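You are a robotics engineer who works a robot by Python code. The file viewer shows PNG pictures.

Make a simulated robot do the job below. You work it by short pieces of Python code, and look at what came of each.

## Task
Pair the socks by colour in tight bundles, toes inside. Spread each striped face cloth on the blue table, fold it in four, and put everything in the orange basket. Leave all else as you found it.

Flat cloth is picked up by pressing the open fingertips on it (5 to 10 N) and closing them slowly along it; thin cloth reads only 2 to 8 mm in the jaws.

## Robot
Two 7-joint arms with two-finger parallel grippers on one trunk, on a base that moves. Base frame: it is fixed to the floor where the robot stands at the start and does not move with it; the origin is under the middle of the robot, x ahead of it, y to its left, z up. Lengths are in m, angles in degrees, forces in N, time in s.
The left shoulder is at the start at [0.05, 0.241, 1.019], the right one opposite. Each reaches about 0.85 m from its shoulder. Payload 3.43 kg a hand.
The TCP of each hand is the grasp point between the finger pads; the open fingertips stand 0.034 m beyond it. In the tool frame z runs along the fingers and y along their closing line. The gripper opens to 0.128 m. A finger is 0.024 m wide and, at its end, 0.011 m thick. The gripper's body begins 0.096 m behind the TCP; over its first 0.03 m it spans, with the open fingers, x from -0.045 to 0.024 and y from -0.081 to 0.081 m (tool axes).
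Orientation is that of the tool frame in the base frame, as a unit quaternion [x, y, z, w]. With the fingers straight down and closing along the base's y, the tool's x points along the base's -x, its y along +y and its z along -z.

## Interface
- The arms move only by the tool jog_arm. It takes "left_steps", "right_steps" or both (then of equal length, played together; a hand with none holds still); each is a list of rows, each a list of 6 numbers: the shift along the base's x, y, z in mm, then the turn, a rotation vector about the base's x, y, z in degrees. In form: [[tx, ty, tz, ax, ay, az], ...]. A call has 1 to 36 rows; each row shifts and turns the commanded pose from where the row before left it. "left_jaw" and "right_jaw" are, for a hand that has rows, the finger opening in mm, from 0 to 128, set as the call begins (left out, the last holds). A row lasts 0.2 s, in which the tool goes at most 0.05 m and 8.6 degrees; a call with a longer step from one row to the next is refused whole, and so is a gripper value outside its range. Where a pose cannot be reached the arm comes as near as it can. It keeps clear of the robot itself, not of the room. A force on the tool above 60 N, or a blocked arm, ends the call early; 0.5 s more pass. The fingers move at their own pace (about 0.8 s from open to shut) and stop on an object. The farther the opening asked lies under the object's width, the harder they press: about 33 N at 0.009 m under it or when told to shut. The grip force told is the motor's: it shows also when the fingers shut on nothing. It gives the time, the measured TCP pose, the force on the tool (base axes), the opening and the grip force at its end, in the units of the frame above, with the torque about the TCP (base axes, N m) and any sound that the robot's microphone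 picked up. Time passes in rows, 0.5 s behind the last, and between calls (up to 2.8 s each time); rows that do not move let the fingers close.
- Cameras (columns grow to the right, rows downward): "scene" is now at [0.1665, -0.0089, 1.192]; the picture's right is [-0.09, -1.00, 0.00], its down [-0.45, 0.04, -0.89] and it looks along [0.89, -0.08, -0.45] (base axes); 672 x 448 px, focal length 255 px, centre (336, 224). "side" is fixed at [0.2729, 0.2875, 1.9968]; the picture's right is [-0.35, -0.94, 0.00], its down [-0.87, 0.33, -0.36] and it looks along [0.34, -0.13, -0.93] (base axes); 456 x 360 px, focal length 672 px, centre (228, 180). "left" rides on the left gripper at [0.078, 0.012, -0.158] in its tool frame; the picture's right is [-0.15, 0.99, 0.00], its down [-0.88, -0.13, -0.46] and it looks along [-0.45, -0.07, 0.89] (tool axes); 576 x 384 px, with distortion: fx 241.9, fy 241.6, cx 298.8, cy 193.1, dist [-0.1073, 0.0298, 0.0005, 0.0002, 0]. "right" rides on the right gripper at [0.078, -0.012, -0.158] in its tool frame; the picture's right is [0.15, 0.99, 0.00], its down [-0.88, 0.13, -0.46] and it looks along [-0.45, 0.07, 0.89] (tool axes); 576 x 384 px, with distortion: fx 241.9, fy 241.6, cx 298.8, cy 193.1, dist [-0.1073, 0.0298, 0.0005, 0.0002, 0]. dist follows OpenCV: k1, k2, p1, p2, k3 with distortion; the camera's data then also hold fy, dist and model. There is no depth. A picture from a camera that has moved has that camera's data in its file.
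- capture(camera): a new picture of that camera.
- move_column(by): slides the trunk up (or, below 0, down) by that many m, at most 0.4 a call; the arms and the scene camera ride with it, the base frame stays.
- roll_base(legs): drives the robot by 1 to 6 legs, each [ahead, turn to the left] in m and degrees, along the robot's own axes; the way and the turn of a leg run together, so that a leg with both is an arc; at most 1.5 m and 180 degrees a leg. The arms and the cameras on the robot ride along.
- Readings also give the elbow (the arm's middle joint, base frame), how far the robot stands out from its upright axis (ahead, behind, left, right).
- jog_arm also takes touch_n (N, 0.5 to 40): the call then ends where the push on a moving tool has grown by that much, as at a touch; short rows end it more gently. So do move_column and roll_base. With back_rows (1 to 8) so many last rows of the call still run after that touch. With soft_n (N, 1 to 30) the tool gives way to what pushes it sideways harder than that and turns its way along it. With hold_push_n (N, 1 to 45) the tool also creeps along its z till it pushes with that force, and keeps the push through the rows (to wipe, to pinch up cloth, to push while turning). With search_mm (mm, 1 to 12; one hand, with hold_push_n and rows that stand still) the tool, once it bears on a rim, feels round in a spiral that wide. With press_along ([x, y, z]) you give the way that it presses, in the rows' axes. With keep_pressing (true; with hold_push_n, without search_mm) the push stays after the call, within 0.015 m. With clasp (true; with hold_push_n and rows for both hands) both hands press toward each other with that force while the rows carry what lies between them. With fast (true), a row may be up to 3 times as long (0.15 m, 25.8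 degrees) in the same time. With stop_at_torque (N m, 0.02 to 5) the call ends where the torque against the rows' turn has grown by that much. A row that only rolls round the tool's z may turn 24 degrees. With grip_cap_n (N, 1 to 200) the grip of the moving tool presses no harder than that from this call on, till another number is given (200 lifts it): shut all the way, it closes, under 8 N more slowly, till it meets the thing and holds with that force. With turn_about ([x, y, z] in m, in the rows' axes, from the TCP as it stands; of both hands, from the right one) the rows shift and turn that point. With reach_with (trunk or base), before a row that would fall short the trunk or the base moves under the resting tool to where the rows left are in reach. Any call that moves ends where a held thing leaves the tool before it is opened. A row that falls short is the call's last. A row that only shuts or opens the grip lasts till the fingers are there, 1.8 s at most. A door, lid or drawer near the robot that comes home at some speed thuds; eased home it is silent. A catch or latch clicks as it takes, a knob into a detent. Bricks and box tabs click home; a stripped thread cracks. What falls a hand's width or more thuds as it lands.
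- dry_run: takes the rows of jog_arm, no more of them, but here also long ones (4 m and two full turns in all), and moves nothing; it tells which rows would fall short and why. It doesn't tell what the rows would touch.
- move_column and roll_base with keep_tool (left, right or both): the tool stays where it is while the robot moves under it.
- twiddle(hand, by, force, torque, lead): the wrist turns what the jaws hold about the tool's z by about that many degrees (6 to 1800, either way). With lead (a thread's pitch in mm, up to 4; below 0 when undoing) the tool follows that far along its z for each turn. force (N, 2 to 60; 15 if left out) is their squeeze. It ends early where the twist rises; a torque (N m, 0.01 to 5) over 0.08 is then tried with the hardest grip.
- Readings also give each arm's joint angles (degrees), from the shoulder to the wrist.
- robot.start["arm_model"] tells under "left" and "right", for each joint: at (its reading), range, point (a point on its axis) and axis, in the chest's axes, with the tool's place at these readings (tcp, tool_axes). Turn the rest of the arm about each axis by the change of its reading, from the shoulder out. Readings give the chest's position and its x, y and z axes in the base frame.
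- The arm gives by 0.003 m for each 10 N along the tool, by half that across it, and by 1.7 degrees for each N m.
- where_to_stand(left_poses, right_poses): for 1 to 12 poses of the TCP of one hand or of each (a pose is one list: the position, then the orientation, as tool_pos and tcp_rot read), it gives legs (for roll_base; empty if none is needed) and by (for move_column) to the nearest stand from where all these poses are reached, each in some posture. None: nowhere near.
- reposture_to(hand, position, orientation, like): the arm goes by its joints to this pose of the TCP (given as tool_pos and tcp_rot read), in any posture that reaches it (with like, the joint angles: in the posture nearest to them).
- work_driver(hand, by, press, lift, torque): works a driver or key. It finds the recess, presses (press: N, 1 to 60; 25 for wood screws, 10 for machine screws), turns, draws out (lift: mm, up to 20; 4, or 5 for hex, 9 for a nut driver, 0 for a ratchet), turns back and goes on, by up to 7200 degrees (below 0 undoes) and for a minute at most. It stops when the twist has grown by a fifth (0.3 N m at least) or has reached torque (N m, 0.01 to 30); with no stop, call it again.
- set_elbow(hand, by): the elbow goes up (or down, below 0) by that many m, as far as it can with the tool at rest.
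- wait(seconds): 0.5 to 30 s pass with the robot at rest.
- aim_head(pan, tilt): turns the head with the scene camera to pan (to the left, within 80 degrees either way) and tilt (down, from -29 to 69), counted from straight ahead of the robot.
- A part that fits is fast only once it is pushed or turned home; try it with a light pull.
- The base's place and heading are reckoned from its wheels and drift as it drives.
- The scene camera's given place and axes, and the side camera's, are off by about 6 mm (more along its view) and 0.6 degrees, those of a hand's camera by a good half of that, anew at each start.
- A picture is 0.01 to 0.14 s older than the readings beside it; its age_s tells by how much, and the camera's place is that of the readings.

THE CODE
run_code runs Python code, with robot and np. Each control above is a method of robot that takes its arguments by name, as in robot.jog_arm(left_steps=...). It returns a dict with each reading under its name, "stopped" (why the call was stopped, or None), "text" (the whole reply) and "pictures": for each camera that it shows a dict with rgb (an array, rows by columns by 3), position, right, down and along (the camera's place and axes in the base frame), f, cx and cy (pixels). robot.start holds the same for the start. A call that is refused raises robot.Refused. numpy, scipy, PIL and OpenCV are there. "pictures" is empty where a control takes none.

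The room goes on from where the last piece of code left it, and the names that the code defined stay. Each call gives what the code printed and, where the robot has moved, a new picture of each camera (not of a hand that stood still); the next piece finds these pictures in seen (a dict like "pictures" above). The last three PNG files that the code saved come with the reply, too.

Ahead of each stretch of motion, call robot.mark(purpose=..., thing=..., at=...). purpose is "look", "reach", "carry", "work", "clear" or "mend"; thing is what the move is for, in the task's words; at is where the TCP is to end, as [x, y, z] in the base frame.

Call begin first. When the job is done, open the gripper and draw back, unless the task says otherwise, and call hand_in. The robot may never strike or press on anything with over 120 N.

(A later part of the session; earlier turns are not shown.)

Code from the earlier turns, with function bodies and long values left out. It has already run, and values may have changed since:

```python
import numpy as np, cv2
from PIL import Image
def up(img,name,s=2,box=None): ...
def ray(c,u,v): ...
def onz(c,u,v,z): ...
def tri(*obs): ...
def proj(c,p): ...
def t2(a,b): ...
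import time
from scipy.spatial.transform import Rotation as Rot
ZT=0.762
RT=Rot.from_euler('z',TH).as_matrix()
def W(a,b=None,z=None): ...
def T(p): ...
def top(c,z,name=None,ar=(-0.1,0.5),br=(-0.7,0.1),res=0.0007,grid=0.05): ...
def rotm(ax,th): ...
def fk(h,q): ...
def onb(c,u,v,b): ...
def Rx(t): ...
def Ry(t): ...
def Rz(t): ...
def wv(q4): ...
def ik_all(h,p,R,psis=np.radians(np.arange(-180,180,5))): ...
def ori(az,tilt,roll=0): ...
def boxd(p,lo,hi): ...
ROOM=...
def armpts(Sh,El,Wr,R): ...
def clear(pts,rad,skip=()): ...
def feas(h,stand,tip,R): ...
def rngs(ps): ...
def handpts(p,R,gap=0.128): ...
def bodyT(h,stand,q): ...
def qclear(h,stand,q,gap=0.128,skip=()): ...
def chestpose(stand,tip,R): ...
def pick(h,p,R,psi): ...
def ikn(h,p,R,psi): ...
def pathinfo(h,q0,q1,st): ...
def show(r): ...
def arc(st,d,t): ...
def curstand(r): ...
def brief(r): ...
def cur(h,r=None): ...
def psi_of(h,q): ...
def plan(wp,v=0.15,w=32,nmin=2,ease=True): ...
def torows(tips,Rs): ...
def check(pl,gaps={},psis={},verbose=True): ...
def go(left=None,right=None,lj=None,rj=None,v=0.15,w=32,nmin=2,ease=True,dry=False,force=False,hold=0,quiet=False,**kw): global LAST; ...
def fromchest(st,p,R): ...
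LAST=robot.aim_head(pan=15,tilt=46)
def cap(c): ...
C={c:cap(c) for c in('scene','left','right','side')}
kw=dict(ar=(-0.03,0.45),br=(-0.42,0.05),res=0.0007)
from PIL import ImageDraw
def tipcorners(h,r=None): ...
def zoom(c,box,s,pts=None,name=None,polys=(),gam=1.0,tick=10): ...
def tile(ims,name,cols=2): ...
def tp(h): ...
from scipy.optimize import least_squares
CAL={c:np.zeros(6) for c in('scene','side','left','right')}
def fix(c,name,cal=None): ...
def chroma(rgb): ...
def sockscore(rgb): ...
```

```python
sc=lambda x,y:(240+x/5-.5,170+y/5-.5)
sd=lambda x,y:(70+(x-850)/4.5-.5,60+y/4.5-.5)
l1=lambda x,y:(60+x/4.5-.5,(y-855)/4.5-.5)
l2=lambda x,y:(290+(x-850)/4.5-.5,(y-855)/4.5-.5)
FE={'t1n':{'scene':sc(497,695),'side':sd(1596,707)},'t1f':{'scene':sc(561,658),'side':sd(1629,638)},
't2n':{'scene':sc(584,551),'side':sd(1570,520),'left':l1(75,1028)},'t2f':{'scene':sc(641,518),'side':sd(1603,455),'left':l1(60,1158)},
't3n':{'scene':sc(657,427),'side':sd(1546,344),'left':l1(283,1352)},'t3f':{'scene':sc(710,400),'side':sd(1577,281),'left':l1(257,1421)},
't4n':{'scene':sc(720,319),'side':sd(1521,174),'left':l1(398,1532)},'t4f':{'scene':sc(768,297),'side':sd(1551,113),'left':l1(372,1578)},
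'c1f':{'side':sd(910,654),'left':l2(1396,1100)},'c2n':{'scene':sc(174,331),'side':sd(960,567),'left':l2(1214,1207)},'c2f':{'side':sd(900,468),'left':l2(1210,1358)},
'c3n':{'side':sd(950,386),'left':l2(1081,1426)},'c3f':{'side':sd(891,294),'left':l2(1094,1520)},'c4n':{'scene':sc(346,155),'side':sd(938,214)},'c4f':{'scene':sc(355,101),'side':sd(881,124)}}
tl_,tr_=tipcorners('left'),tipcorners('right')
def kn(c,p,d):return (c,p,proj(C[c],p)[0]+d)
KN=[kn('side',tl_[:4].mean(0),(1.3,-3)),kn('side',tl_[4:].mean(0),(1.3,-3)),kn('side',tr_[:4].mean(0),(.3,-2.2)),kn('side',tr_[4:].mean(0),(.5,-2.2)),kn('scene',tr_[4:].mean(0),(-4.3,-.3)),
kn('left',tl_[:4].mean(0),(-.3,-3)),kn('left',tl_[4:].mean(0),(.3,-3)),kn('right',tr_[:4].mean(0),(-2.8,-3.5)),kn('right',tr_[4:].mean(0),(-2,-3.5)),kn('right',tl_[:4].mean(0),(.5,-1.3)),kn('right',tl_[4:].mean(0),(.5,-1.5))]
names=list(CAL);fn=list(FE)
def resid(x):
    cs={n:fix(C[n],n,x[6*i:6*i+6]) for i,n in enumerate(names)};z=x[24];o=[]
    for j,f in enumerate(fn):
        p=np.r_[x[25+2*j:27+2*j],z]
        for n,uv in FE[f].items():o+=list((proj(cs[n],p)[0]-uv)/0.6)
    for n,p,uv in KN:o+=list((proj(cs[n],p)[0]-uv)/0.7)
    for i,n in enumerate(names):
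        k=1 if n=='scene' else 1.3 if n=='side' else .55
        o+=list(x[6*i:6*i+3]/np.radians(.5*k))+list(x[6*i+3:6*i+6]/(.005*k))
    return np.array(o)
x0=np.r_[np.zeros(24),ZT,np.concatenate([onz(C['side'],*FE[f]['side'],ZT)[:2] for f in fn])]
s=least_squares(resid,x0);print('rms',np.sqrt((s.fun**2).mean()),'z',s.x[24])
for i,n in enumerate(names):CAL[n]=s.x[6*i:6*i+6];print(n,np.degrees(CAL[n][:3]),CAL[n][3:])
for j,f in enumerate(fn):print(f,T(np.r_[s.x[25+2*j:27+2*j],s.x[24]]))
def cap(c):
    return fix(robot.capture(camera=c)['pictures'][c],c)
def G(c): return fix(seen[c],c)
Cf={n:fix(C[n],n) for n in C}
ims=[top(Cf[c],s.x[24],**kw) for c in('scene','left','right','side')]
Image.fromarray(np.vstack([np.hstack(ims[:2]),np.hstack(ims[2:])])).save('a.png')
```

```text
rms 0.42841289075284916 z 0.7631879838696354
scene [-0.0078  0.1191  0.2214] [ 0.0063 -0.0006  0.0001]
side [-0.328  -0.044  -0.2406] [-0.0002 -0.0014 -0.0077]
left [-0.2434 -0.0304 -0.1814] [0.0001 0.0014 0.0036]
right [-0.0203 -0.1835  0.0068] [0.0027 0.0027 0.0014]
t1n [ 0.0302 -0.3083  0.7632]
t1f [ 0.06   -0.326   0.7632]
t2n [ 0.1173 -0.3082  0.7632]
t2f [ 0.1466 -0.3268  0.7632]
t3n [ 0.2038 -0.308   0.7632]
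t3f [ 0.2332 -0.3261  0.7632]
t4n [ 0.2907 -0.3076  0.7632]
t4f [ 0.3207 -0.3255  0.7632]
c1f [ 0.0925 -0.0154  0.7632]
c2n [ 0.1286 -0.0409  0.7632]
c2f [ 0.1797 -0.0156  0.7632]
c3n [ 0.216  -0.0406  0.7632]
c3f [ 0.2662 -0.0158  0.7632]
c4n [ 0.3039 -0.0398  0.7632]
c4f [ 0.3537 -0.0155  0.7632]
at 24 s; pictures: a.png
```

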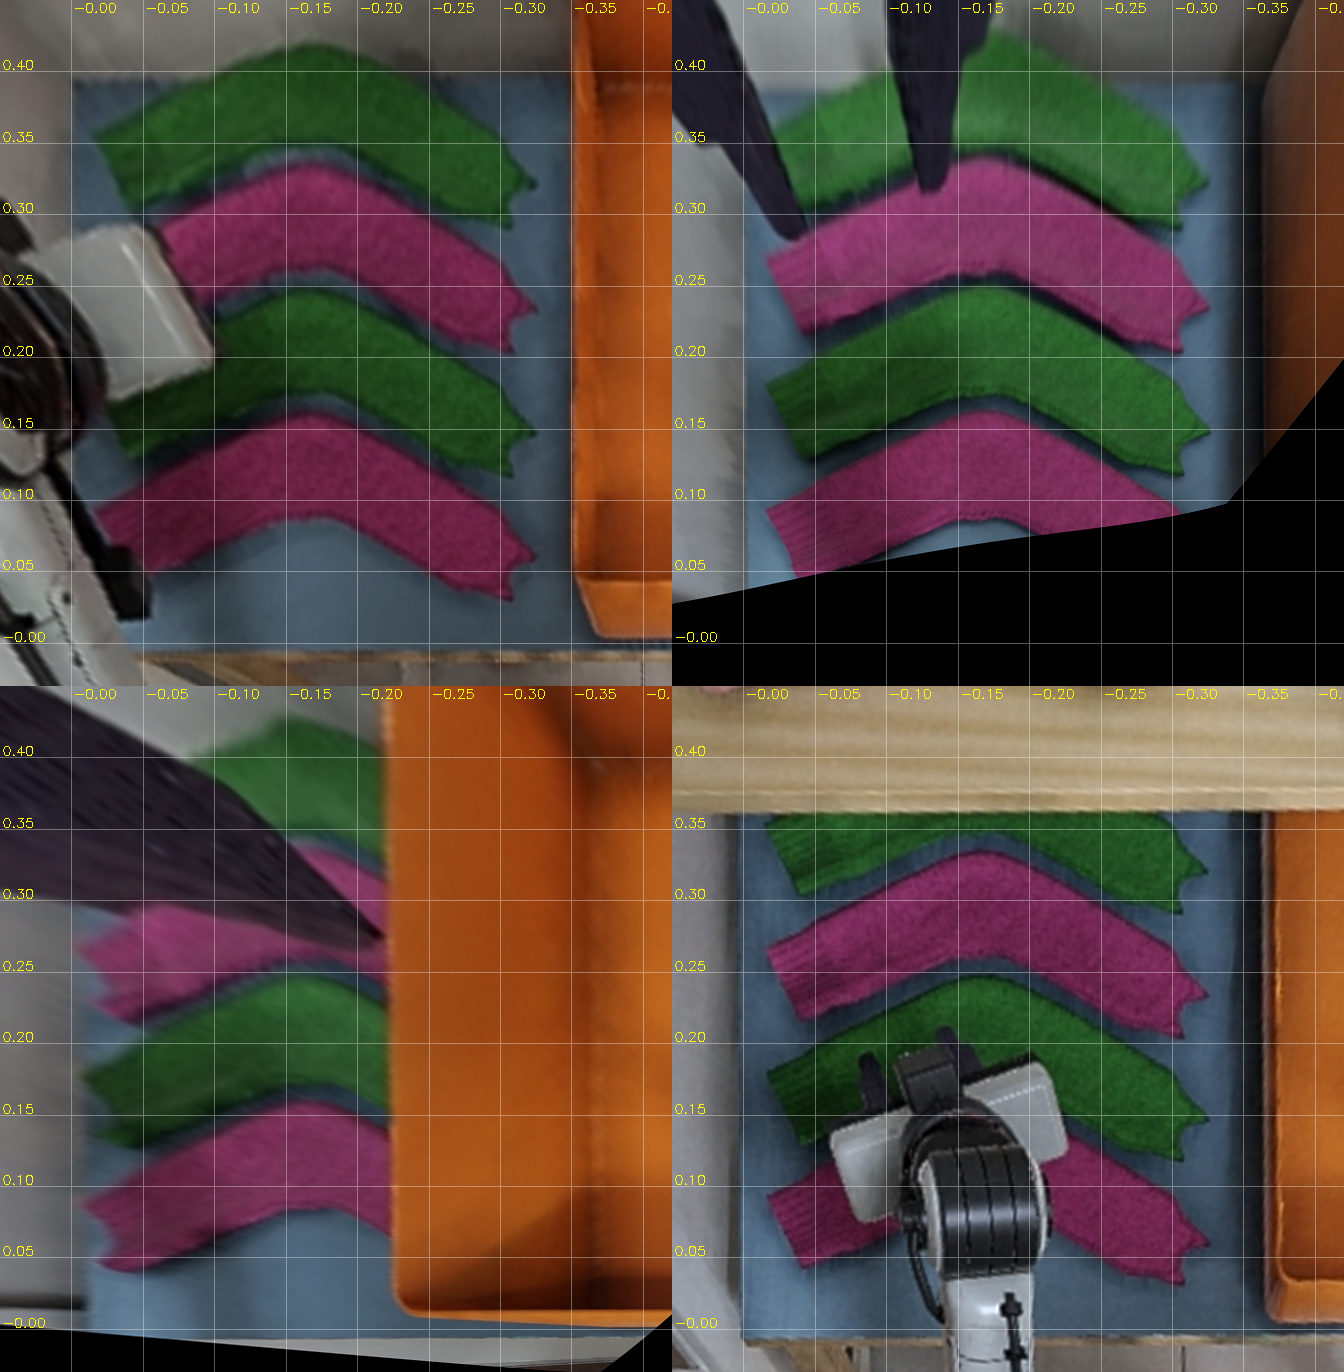

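```python
ZT=0.760
ROOM['table']=([-0.005,-0.645,0.72],[0.395,0.0,ZT]);ROOM['shelf']=([0.172,-2,1.072],[0.5,0.1,1.10]);ROOM['wall']=([-3,0.012,0],[3,1,3])
def contact(a,b,z,R):
    """tip centre such that the lower fingertip edge is at (a,b,z)"""
    x=R[:,0];s=-np.sign(x[2]) if abs(x[2])>0.05 else 0
    return np.array([a,b,z])-0.0105*s*x
RL=ori(23,36);RR=ori(10,30)
gl=(0.255,-0.066);gr=(0.241,-0.274)
robot.mark(purpose='reach',thing='rear pink sock',at=list(W((*gl,0.79))))
go(left=[(contact(0.215,-0.085,0.84,RL),RL),(contact(gl[0]-.003,gl[1],0.79,RL),RL),(contact(*gl,0.772,RL),RL)],
   right=[(contact(0.205,-0.315,0.875,ori(18,38)),ori(18,38)),(contact(gr[0]-.003,gr[1]-.002,0.80,RR),RR),(contact(*gr,0.772,RR),RR)],lj=40,rj=40,hold=2)
```

```text
chk left rows 12 psi 8 arm 0.027 shelf@9 hand 0.023 wall@11 joint (22.3, 'q6', 1)
  chk right rows 12 psi 70 arm 0.017 shelf@10 hand 0.023 shelf@7 joint (6.0, 'q4', 0)
  hands apart 0.019
t 26.8 stopped None stand [-0.345 -0.49  15.12   1.169]
  left tip [ 0.2633 -0.0625  0.7781] az/tilt [23.2 36.1] F [0.2 2.2 1.6] gap 0.0405 grip 0.1 q [36.3, 3.8, -7.4, 70.7, -1.0, -71.3, 14.1] elb [-0.172 -0.175  0.931]
  right tip [ 0.2501 -0.2731  0.7776] az/tilt [ 9.9 29.8] F [-0.5  0.7  1.5] gap 0.0394 grip 0.3 q [60.2, -9.1, -69.3, 52.4, 25.0, -76.2, 64.4] elb [ 0.006 -0.575  1.024]
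   left joints allow a turn about the tool's z of [230.0, -110.0]
   right joints allow a turn about the tool's z of [90.0, -250.0]
   stops so far 1
  psi [8, 55]
at 27 s; pictures: scene, right, left, side
```

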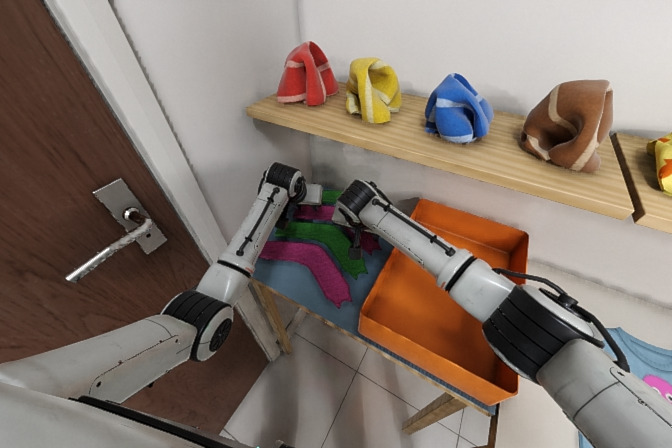

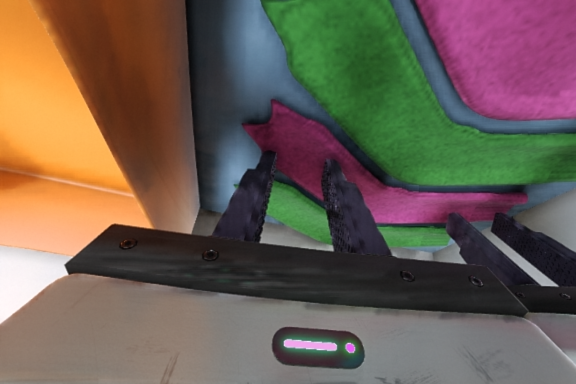

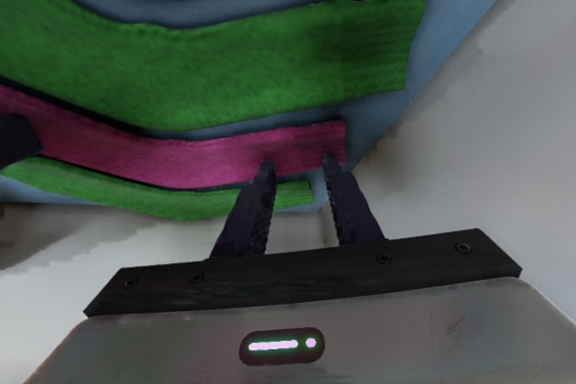

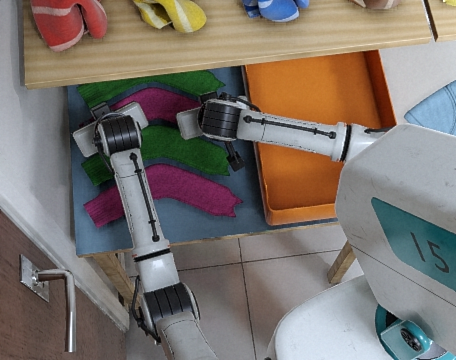

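```python
def still(hands,n=3,lj=None,rj=None,q=False,**kw):
    global LAST
    a={h+'_steps':[[0]*6]*n for h in hands}
    if lj is not None:a['left_jaw']=lj
    if rj is not None:a['right_jaw']=rj
    LAST=robot.jog_arm(**a,**kw)
    if not q:brief(LAST)
    return LAST
B=('left','right')
t0=time.time()
r=still(B,6,hold_push_n=7,press_along=[0,0,-1]);print(r['text']);print(time.time()-t0)
```

```text
t 28.4 stopped None stand [-0.346 -0.49  15.115  1.169]
  left tip [ 0.2621 -0.0631  0.7697] az/tilt [23.2 36.1] F [-0.1  4.9 -0.2] gap 0.0405 grip 0.1 q [35.7, 3.7, -7.4, 70.0, -1.2, -69.9, 14.3] elb [-0.175 -0.176  0.929]
  right tip [ 0.2502 -0.2725  0.7678] az/tilt [ 9.9 30. ] F [-1.1 -0.6  5.9] gap 0.0394 grip 0.0 q [59.4, -9.7, -69.6, 50.7, 24.3, -74.6, 64.5] elb [ 0.003 -0.573  1.021]
   left joints allow a turn about the tool's z of [230.0, -110.0]
   right joints allow a turn about the tool's z of [80.0, -250.0]
   stops so far 1
time_s: 28.4
left_tool_pos: [0.9015, 0.319, 0.7972]
left_tcp_rot: [-0.084, 0.947, 0.028, 0.309]
left_contact_force: [1.0, 4.8, -0.2]
left_mean force: [1.52, 2.92, 1.34]
left_moment: [-0.51, 0.12, -0.47]
left_finger_gap: 0.0405
left_finger_force: 0.1
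left_joint angles: [35.7, 3.7, -7.4, 70.0, -1.2, -69.9, 14.3]
left_elbow: [0.47, 0.311, 0.929]
right_tool_pos: [0.8455, 0.1221, 0.7972]
right_tcp_rot: [0.026, 0.966, -0.007, 0.259]
right_contact_force: [-1.2, -0.3, 5.9]
right_mean force: [0.11, 0.68, 2.01]
right_moment: [-0.27, -0.19, 0.08]
right_finger_gap: 0.0394
right_finger_force: 0.0
right_joint angles: [59.4, -9.7, -69.6, 50.7, 24.3, -74.6, 64.5]
right_elbow: [0.554, -0.116, 1.021]
left joints allow a turn about the tool's z of: [230.0, -110.0]
right joints allow a turn about the tool's z of: [80.0, -250.0]
trunk travel left (down, up): [-0.34, 0.061]
robot x, y, heading: [0.2299, 0.0437, 2.0]
stands out: [0.71, 0.28, 0.31, 0.3]
chest position: [0.233, 0.0431, 1.1686]
chest axes: [[0.9993, 0.0369, 0.0007], [-0.0369, 0.9993, 0.0001], [-0.0007, -0.0002, 1.0]]
head pan, tilt: [15.0, 46.1]
stops so far: 1
6.223778009414673
at 28 s; pictures: scene, right, left, side
```

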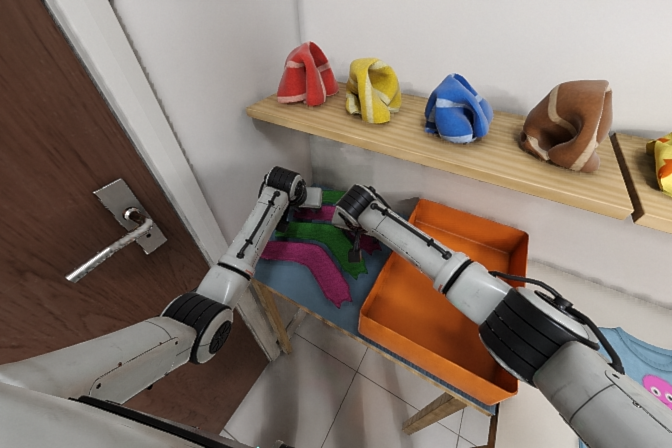

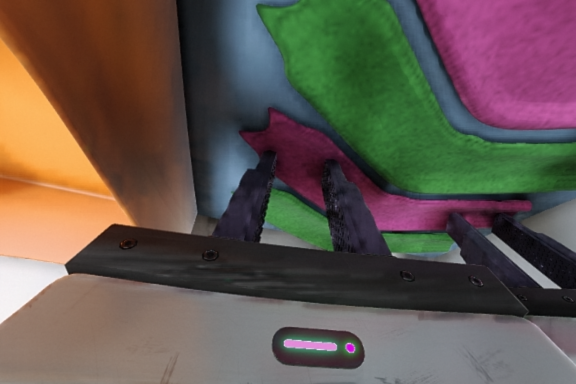

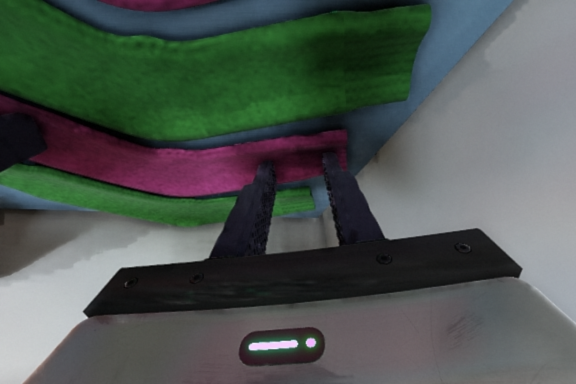

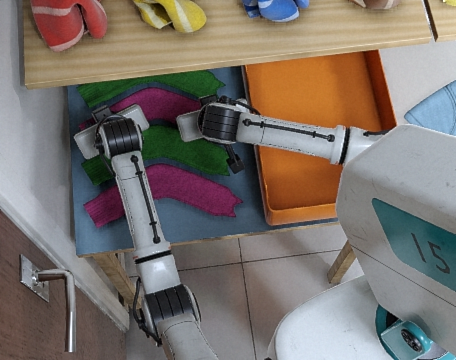

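```python
robot.mark(purpose='work',thing='rear pink sock',at=LAST['left_tool_pos'])
r=still(B,3,hold_push_n=7,press_along=[0,0,-1])
r=still(B,6,lj=0,rj=0,hold_push_n=7,press_along=[0,0,-1],grip_cap_n=25)
def hands(name='a.png',s=3,box=(180,90,420,250)):
    tile([zoom(dict(c,rgb=c['rgb']),box,s,gam=.65,tick=20) for c in(cap('left'),cap('right'))],name)
hands()
```

```text
t 29.2 stopped None stand [-0.346 -0.491 15.12   1.169]
  left tip [ 0.2632 -0.0627  0.7687] az/tilt [23.2 36.6] F [-1.7  3.2  6.7] gap 0.0405 grip 0.1 q [35.6, 3.7, -7.4, 69.5, -1.3, -69.0, 14.4] elb [-0.175 -0.176  0.929]
  right tip [ 0.2501 -0.2726  0.7677] az/tilt [ 9.9 30.2] F [-0.7 -0.5  6.7] gap 0.0394 grip 0.1 q [59.4, -9.7, -69.7, 50.5, 24.2, -74.4, 64.5] elb [ 0.002 -0.572  1.021]
   left joints allow a turn about the tool's z of [260.0, -110.0]
   right joints allow a turn about the tool's z of [80.0, -250.0]
   stops so far 1
t 32.2 stopped None stand [-0.346 -0.491 15.115  1.169]
  left tip [ 0.2637 -0.0635  0.7686] az/tilt [22.9 36.3] F [-0.1  1.   6.9] gap 0.0034 grip 32.8 q [35.8, 3.7, -7.5, 69.3, -1.0, -69.2, 14.0] elb [-0.174 -0.176  0.929]
  right tip [ 0.2495 -0.2709  0.7677] az/tilt [10.1 30.2] F [0.9 1.  6.9] gap 0.0031 grip 32.8 q [59.4, -10.0, -69.6, 50.3, 24.0, -74.3, 64.5] elb [ 0.002 -0.571  1.021]
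   left joints allow a turn about the tool's z of [260.0, -110.0]
   right joints allow a turn about the tool's z of [80.0, -250.0]
   stops so far 1
at 32 s; pictures: scene, right, left, side, a.png
```

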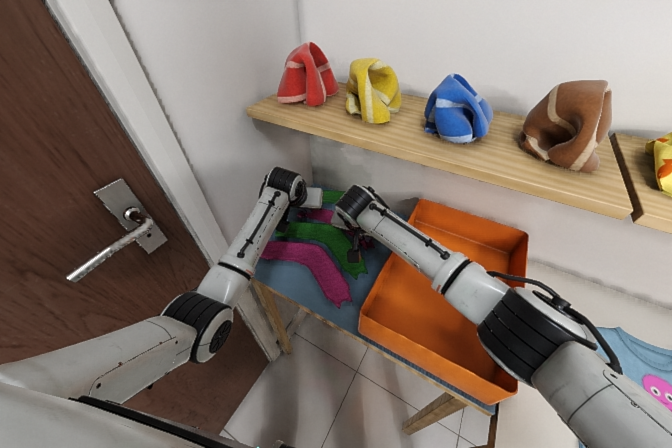

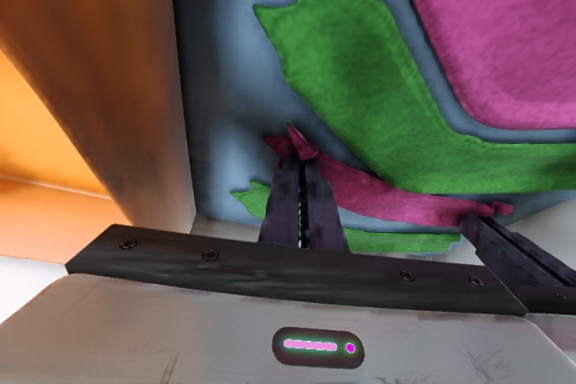

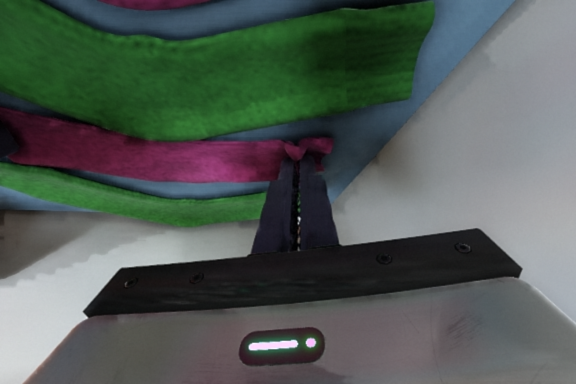

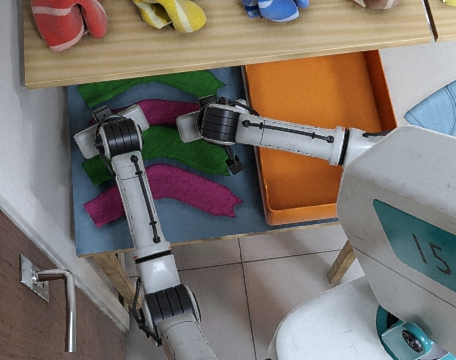

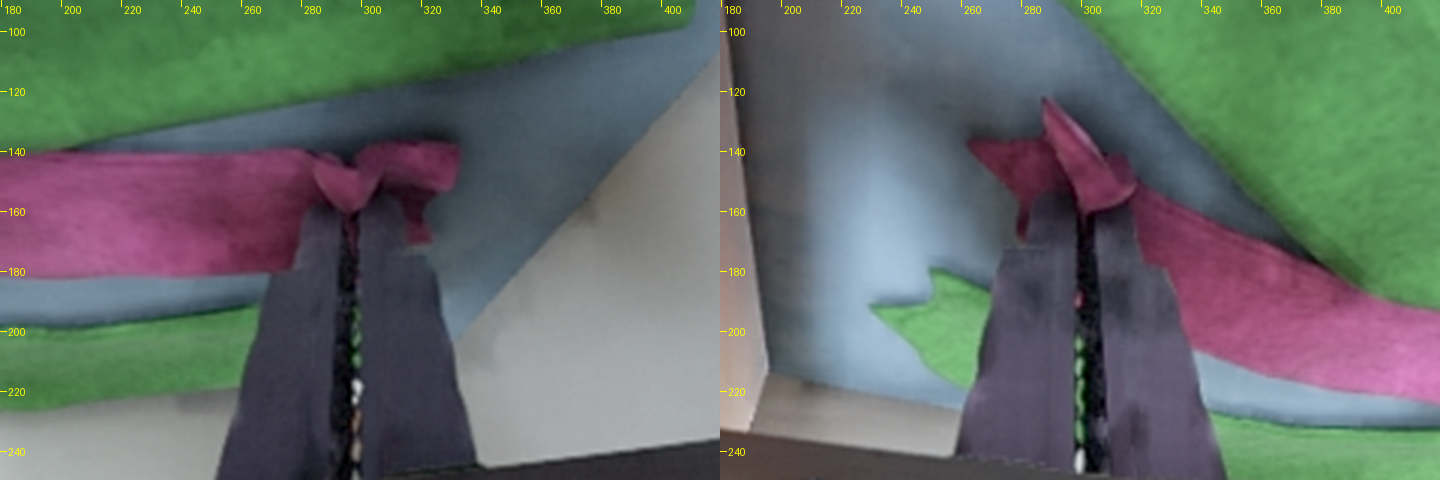

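```python
tl,RL=cur('left');tr,RR=cur('right');D_=0.1736
robot.mark(purpose='carry',thing='rear pink sock',at=list(W(tl+[-D_,0,0.03])))
go(left=[(tl+[-0.015,-0.002,0.04],RL),(tl+[-0.08,-0.006,0.06],RL),(tl+[-0.14,-0.008,0.04],RL)],
   right=[(tr+[-0.015,0.002,0.04],RR),(tr+[-0.08,0.006,0.06],RR),(tr+[-0.14,0.008,0.04],RR)],v=0.12)
def views(name='a.png',z=ZT+0.004,cams=('scene','side'),ar=(-0.03,0.42),br=(-0.40,0.03),res=0.0006,gam=0.75,grid=0.05):
    ims=[]
    for c in cams:
        cc=cap(c);cc['rgb']=(255*(cc['rgb']/255.)**gam).astype(np.uint8);ims.append(Image.fromarray(top(cc,z,ar=ar,br=br,res=res,grid=grid)))
    tile(ims,name)
views()
```

```text
chk left rows 9 psi 8 arm 0.035 shelf@2 hand 0.024 wall@0 joint (25.9, 'q6', 7)
  chk right rows 9 psi 54 arm 0.026 shelf@2 hand 0.027 bL@0 joint (13.0, 'q2', 0)
  hands apart 0.001
t 34.5 stopped None stand [-0.345 -0.49  15.12   1.168]
  left tip [ 0.1219 -0.0708  0.8037] az/tilt [23.2 35.9] F [0.1 2.7 1.4] gap 0.0031 grip 32.5 q [13.8, 8.9, -2.9, 110.0, 2.5, -88.0, 12.1] elb [-0.283 -0.174  0.876]
  right tip [ 0.1097 -0.2644  0.8037] az/tilt [10.1 30. ] F [ 2.1  0.1 -0.3] gap 0.0031 grip 32.7 q [52.8, -8.2, -74.2, 81.2, 19.2, -97.6, 79.7] elb [-0.014 -0.585  0.989]
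   left joints allow a turn about the tool's z of [240.0, -50.0]
   right joints allow a turn about the tool's z of [90.0, -280.0]
   stops so far 1
  psi [10, 50]
at 34 s; pictures: scene, right, left, side, a.png
```

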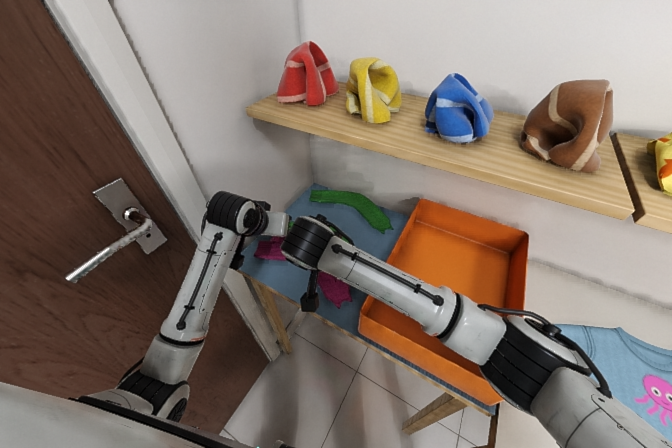

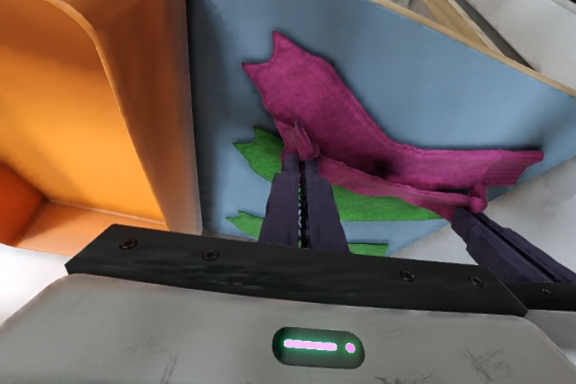

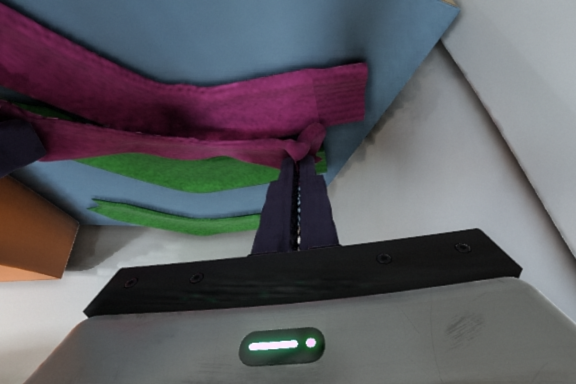

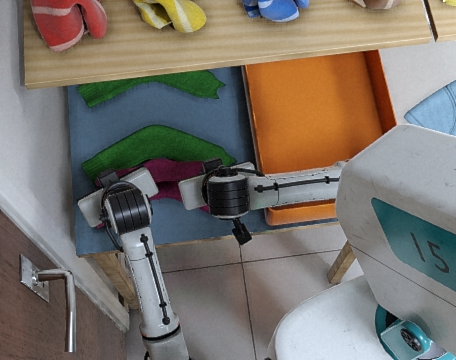

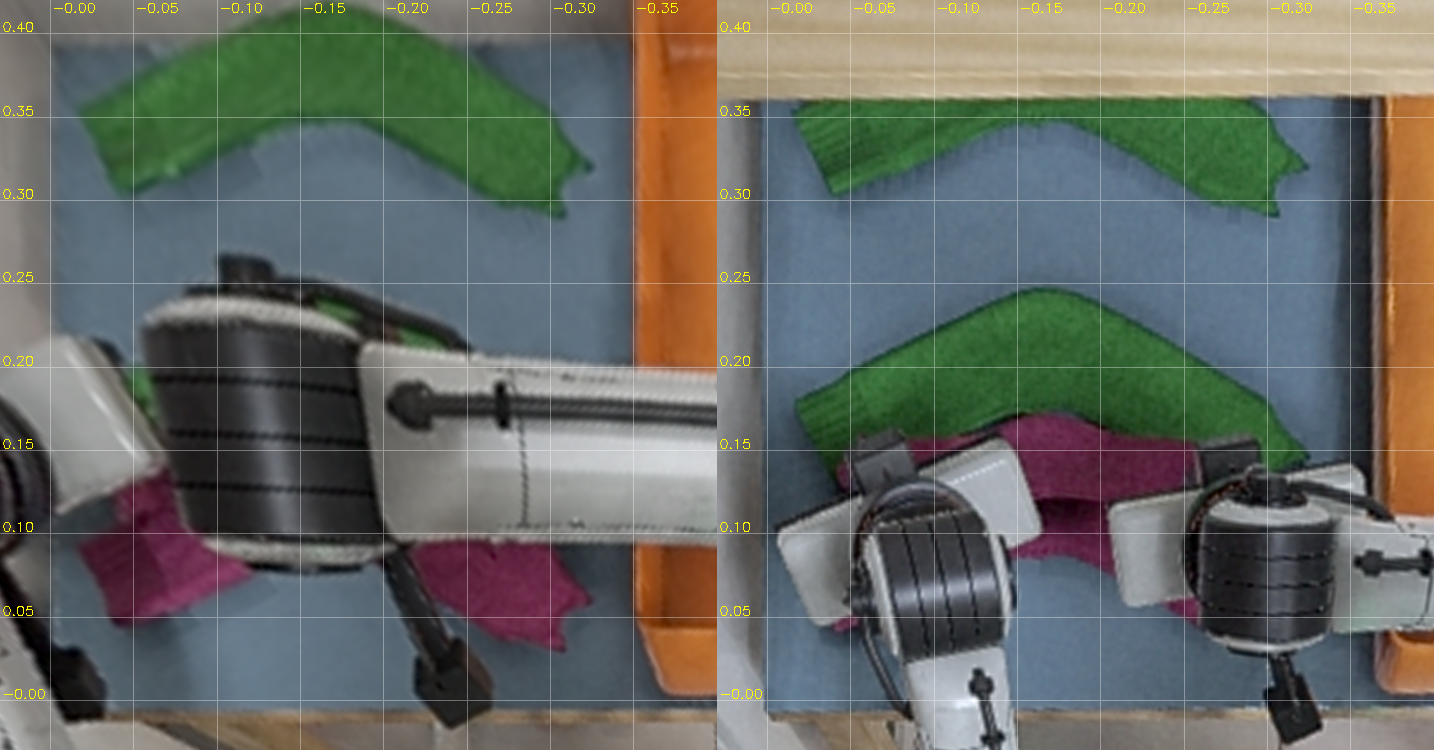

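```python
go(left=[(tl+[-D_+0.012,-0.006,0.012],RL),(tl+[-D_,-0.003,0.001],RL)],right=[(tr+[-D_+0.012,0.006,0.012],RR),(tr+[-D_,0.003,0.001],RR)],v=0.06,hold=1)
robot.mark(purpose='clear',thing='rear pink sock',at=LAST['left_tool_pos'])
still(B,3,lj=42,rj=42)
hands('a.png',2,(120,40,480,260))
```

```text
chk left rows 6 psi 10 arm 0.031 handle@6 hand 0.027 wall@6 joint (27.0, 'q6', 0)
  chk right rows 6 psi 50 arm 0.052 bF@6 hand 0.029 bF@6 joint (14.7, 'q2', 4)
  hands apart 0.003
t 36.2 stopped None stand [-0.345 -0.49  15.115  1.168]
  left tip [ 0.092 -0.067  0.772] az/tilt [22.8 36.7] F [-0.3  0.3  4.8] gap 0.0031 grip 33.0 q [5.3, 10.1, -1.0, 112.9, 3.6, -81.7, 11.8] elb [-0.327 -0.179  0.866]
  right tip [ 0.0761 -0.2676  0.7698] az/tilt [10.4 30.3] F [0.8 2.4 3.3] gap 0.0031 grip 32.9 q [47.8, -8.1, -78.2, 83.2, 15.2, -97.0, 83.6] elb [-0.03  -0.589  0.967]
   left joints allow a turn about the tool's z of [280.0, -30.0]
   right joints allow a turn about the tool's z of [90.0, -270.0]
   stops so far 1
  psi [12, 49]
t 38.8 stopped None stand [-0.345 -0.49  15.12   1.168]
  left tip [ 0.0911 -0.0657  0.771 ] az/tilt [22.8 36.5] F [0.1 1.8 5.9] gap 0.0418 grip 0.1 q [5.4, 10.2, -0.8, 112.7, 3.8, -81.9, 11.6] elb [-0.327 -0.178  0.866]
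  right tip [ 0.0754 -0.2676  0.7709] az/tilt [10.4 30.4] F [ 2.1  0.4 -0.4] gap 0.0422 grip 0.1 q [47.8, -8.1, -78.2, 83.5, 15.1, -97.2, 83.7] elb [-0.03  -0.589  0.967]
   left joints allow a turn about the tool's z of [280.0, -30.0]
   right joints allow a turn about the tool's z of [90.0, -280.0]
   stops so far 1
at 39 s; pictures: scene, right, left, side, a.png
```

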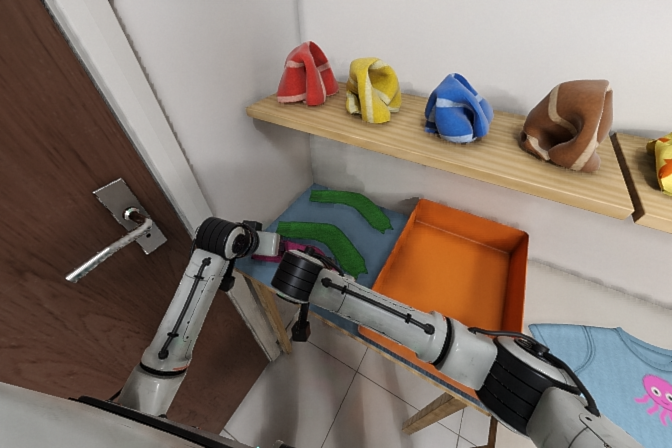

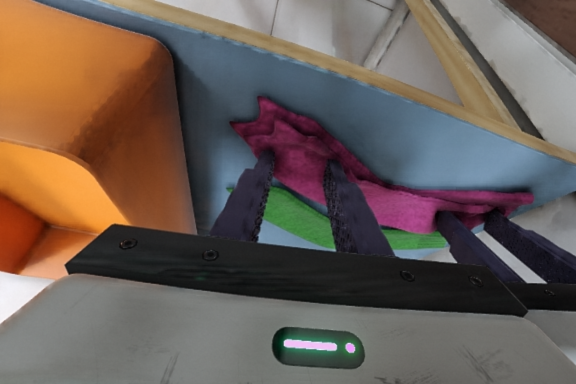

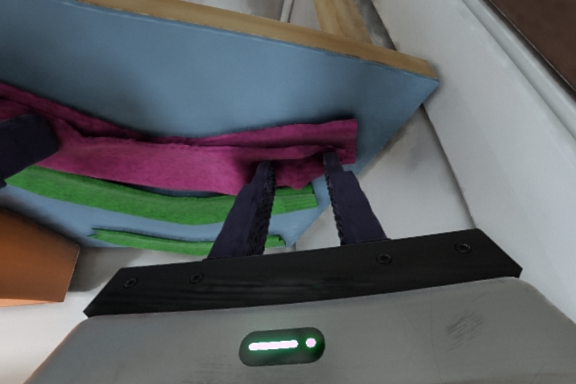

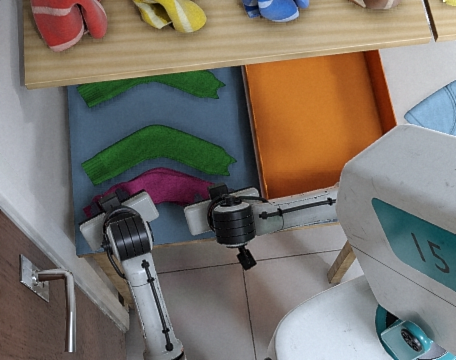

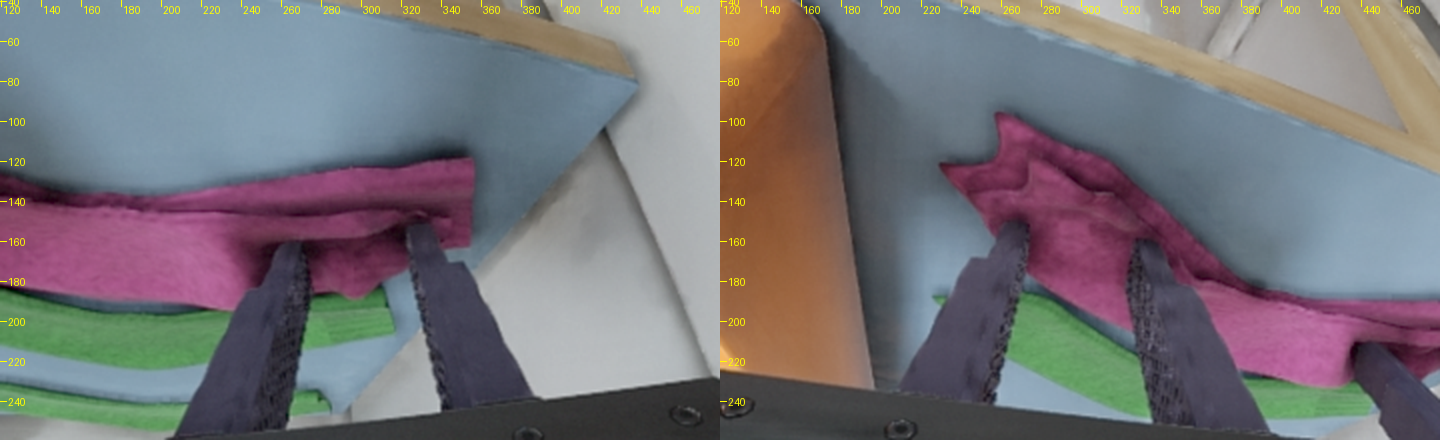

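```python
tl,RL=cur('left');tr,RR=cur('right')
Rp=ori(28,42);Rq=ori(0,35)
robot.mark(purpose='reach',thing='pink socks',at=list(W((0.12,-0.2,0.88))))
go(left=[(tl+[0.002,-0.002,0.03],RL),(tl+[0.02,-0.02,0.07],ori(18,37)),((0.15,-0.19,0.86),Rq)],
   right=[(tr+[0.002,0,0.03],RR),((0.11,-0.30,0.885),ori(20,38)),((0.17,-0.47,0.90),Rp)])
views(cams=('left','scene','side','right'),ar=(-0.03,0.25),res=0.0006)
```

```text
chk left rows 12 psi 12 arm 0.030 handle@3 hand 0.026 wall@0 joint (17.1, 'q6', 12)
  chk right rows 12 psi 49 arm 0.050 bF@0 hand 0.031 bF@0 joint (9.3, 'q6', 4)
  hands apart 0.009
t 41.9 stopped None stand [-0.345 -0.49  15.12   1.169]
  left tip [ 0.1498 -0.1903  0.8591] az/tilt [ 0.1 35. ] F [-0.7  2.2  2.7] gap 0.0422 grip 0.2 q [22.2, 6.5, -12.4, 113.2, 12.2, -98.0, 3.3] elb [-0.238 -0.179  0.89 ]
  right tip [ 0.1699 -0.4715  0.8973] az/tilt [27.7 41.4] F [ 0.6  1.3 -1.2] gap 0.0422 grip 0.1 q [50.4, 41.6, -62.2, 129.1, 30.0, -86.5, 59.3] elb [ 0.003 -0.845  1.021]
   left joints allow a turn about the tool's z of [230.0, -60.0]
   right joints allow a turn about the tool's z of [170.0, -290.0]
   stops so far 1
  psi [11, 65]
at 42 s; pictures: scene, right, left, side, a.png
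```

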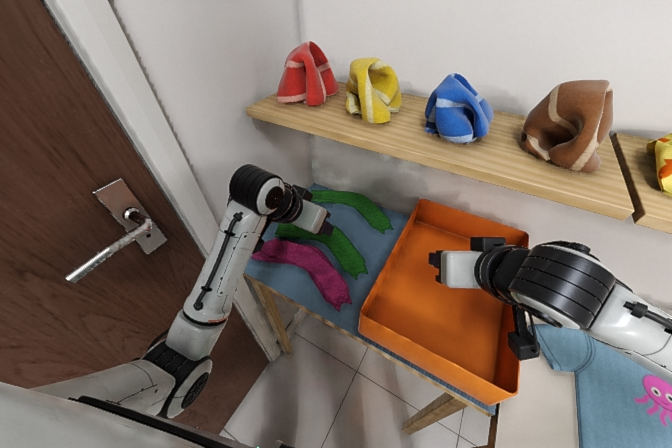

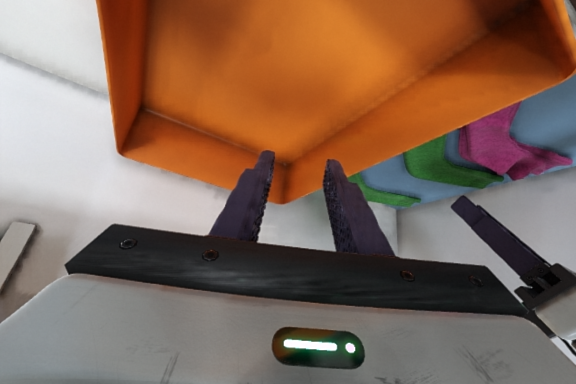

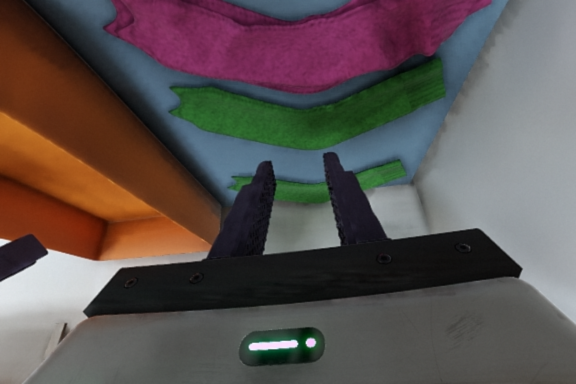

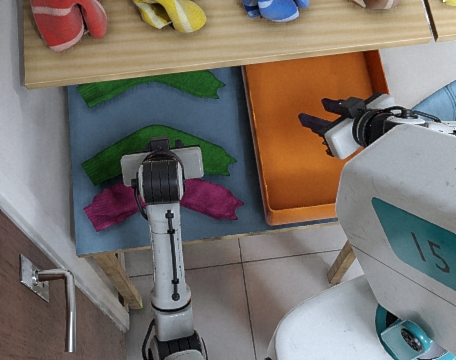

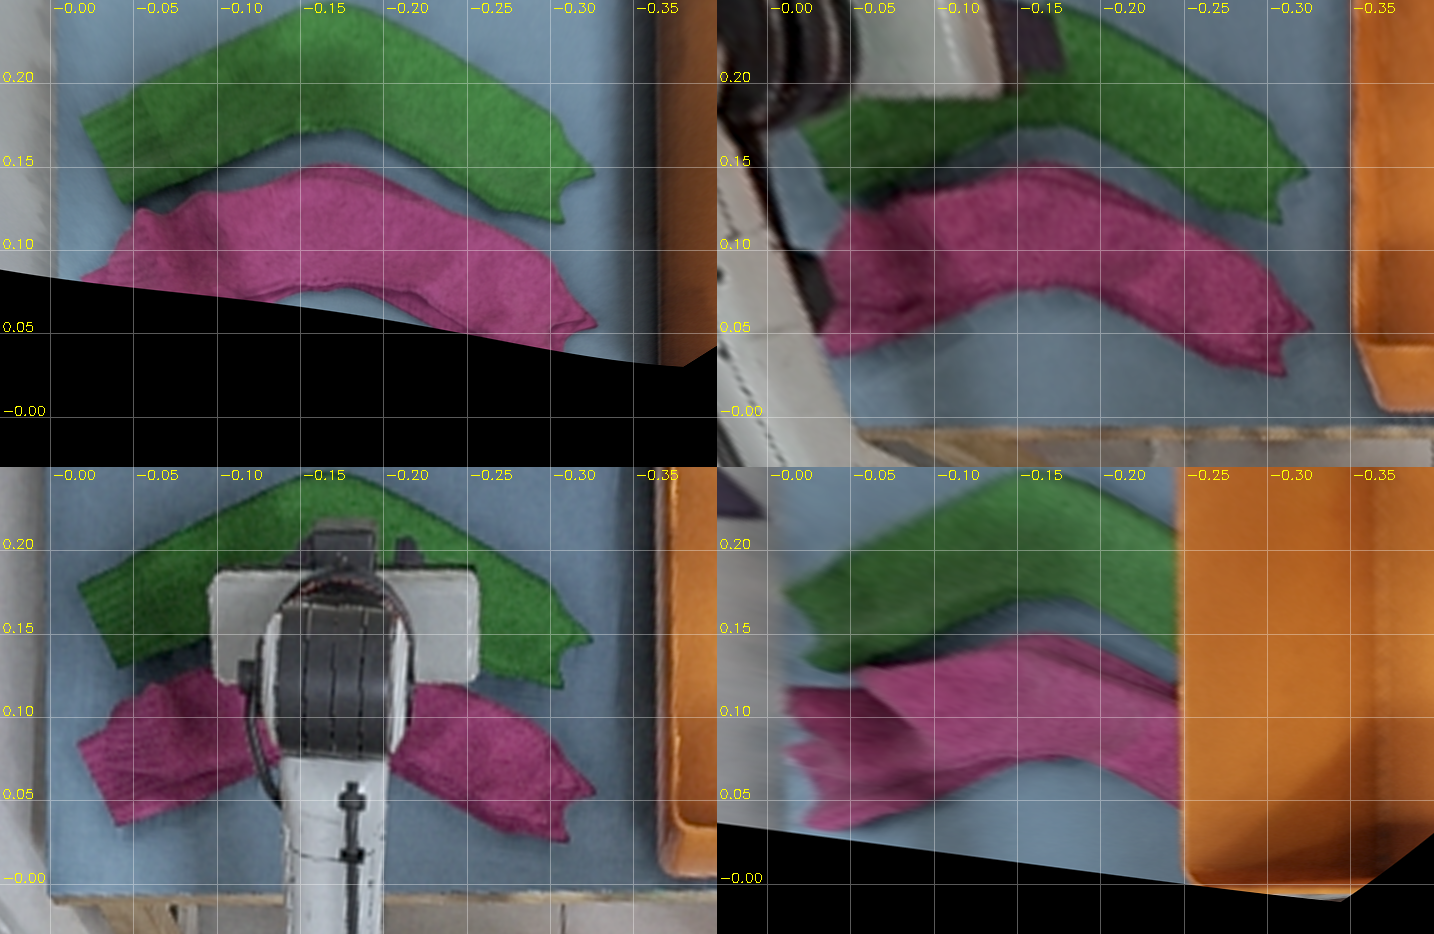

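```python
def pinch(hands,n=4,f=7,shift=None,nclose=4):
    """press down, then shut; shift: {hand: table-frame vector moved while shutting}"""
    global LAST
    still(hands,n,hold_push_n=f,press_along=[0,0,-1],q=True)
    if min(LAST[h+'_contact_force'][2] for h in hands)<f-2.5: still(hands,3,hold_push_n=f,press_along=[0,0,-1],q=True)
    print('pressed',[(h,cur(h)[0].round(4),LAST[h+'_contact_force'][2]) for h in hands])
    a={}
    for h in hands:
        d=RT@np.array(shift[h])*1000 if shift and h in shift else np.zeros(3)
        a[h+'_steps']=[[float(x) for x in np.r_[d*k,0,0,0]] for k in (0.3,0.4,0.3)]+[[0]*6]*(nclose-3);a[h+'_jaw']=0
    LAST=robot.jog_arm(**a,hold_push_n=f,press_along=[0,0,-1]);brief(LAST)
R=ori(-26,24);dv=np.array([0.447,0.894,0])
g=np.array([0.045,-0.305,0])+0.019*dv
robot.mark(purpose='reach',thing='toes of the pink socks',at=list(W((g[0],g[1],0.80))))
go(left=[(contact(g[0]+0.015,g[1]+0.02,0.81,R),ori(-20,28)),(contact(g[0],g[1],0.78,R),R),(contact(g[0],g[1],0.767,R),R)],lj=48)
robot.mark(purpose='work',thing='toes of the pink socks',at=LAST['left_tool_pos'])
pinch(['left'],shift={'left':0.012*dv})
def hv(h,name='a.png',s=3,box=(120,20,480,260)): zoom(cap(h),box,s,gam=.65,tick=20,name=name)
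hv('left')
```

```text
chk left rows 7 psi 11 arm 0.068 handle@0 hand 0.031 bL@6 joint (11.9, 'q6', 5)
  hands apart 0.116
t 43.8 stopped None stand [-0.345 -0.49  15.12   1.169]
  left tip [ 0.0616 -0.2925  0.7708] az/tilt [-26.7  23.7] F [-0.8  2.8  3.8] gap 0.0483 grip 0.1 q [12.3, 9.5, -23.4, 115.9, 20.7, -99.4, -9.3] elb [-0.291 -0.181  0.873]
  right tip [ 0.1699 -0.4709  0.8975] az/tilt [27.7 41.4] F [ 0.7  0.9 -1.3] gap 0.0422 grip 0.0 q [50.5, 41.4, -62.3, 129.0, 30.0, -86.7, 59.4] elb [ 0.004 -0.844  1.02 ]
   left joints allow a turn about the tool's z of [250.0, -40.0]
   stops so far 1
  psi [15, 65]
pressed [('left', array([ 0.0616, -0.2927,  0.7683]), 5.9)]
t 46.3 stopped None stand [-0.345 -0.49  15.12   1.169]
  left tip [ 0.0679 -0.2811  0.7682] az/tilt [-25.7  23.8] F [0.  2.1 5.5] gap 0.0065 grip 1.3 q [12.8, 10.4, -22.3, 114.5, 21.7, -98.2, -10.4] elb [-0.289 -0.175  0.874]
  right tip [ 0.1697 -0.4712  0.8976] az/tilt [27.7 41.4] F [ 0.7  0.9 -1.2] gap 0.0422 grip 0.0 q [50.5, 41.4, -62.3, 129.0, 30.0, -86.7, 59.4] elb [ 0.004 -0.844  1.02 ]
   left joints allow a turn about the tool's z of [250.0, -40.0]
   stops so far 1
at 46 s; pictures: scene, left, side, a.png
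```

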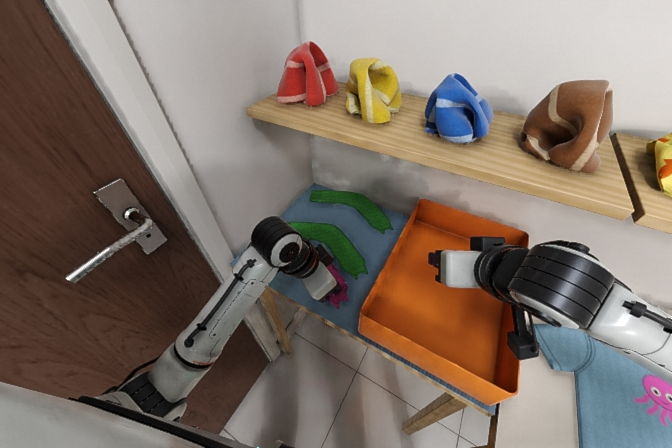

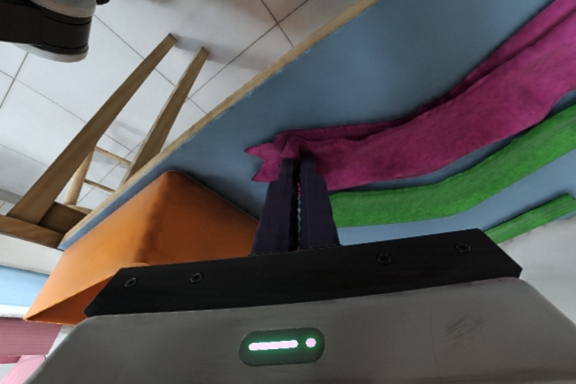

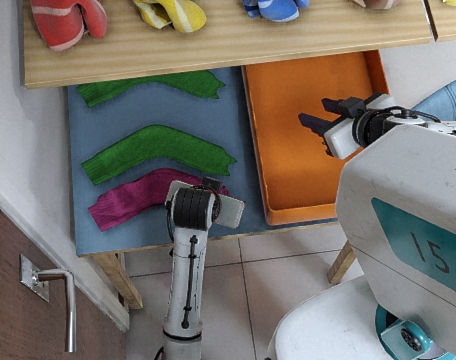

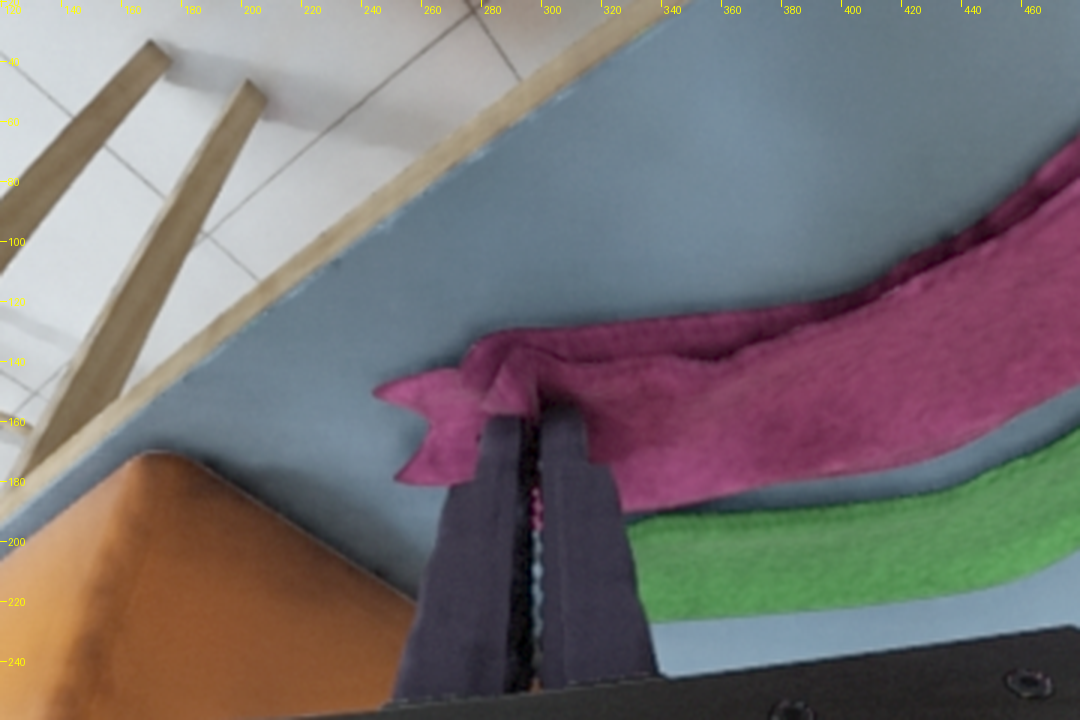

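```python
t,R=cur('left')
robot.mark(purpose='work',thing='pink socks',at=list(W(t+0.07*dv+[0,0,0.04])))
go(left=[(t+0.006*dv+[0,0,0.022],R),(t+0.022*dv+[0,0,0.042],R)],v=0.08,hold=1)
hv('left');views('b.png',ar=(-0.03,0.25))
```

```text
chk left rows 5 psi 16 arm 0.068 handle@5 hand 0.059 bL@0 joint (9.6, 'q6', 5)
  hands apart 0.126
t 47.9 stopped None stand [-0.345 -0.49  15.12   1.169]
  left tip [ 0.0772 -0.2619  0.8082] az/tilt [-25.7  23.8] F [-0.1  2.3  1.6] gap 0.0034 grip 33.1 q [18.3, 10.8, -19.2, 115.7, 25.5, -104.9, -10.4] elb [-0.263 -0.164  0.884]
  right tip [ 0.1699 -0.471   0.8975] az/tilt [27.7 41.4] F [ 0.8  0.8 -1.3] gap 0.0422 grip 0.0 q [50.5, 41.4, -62.3, 129.0, 30.0, -86.7, 59.4] elb [ 0.004 -0.844  1.02 ]
   left joints allow a turn about the tool's z of [200.0, -50.0]
   stops so far 1
  psi [17, 65]
at 48 s; pictures: scene, left, side, a.png, b.png
```

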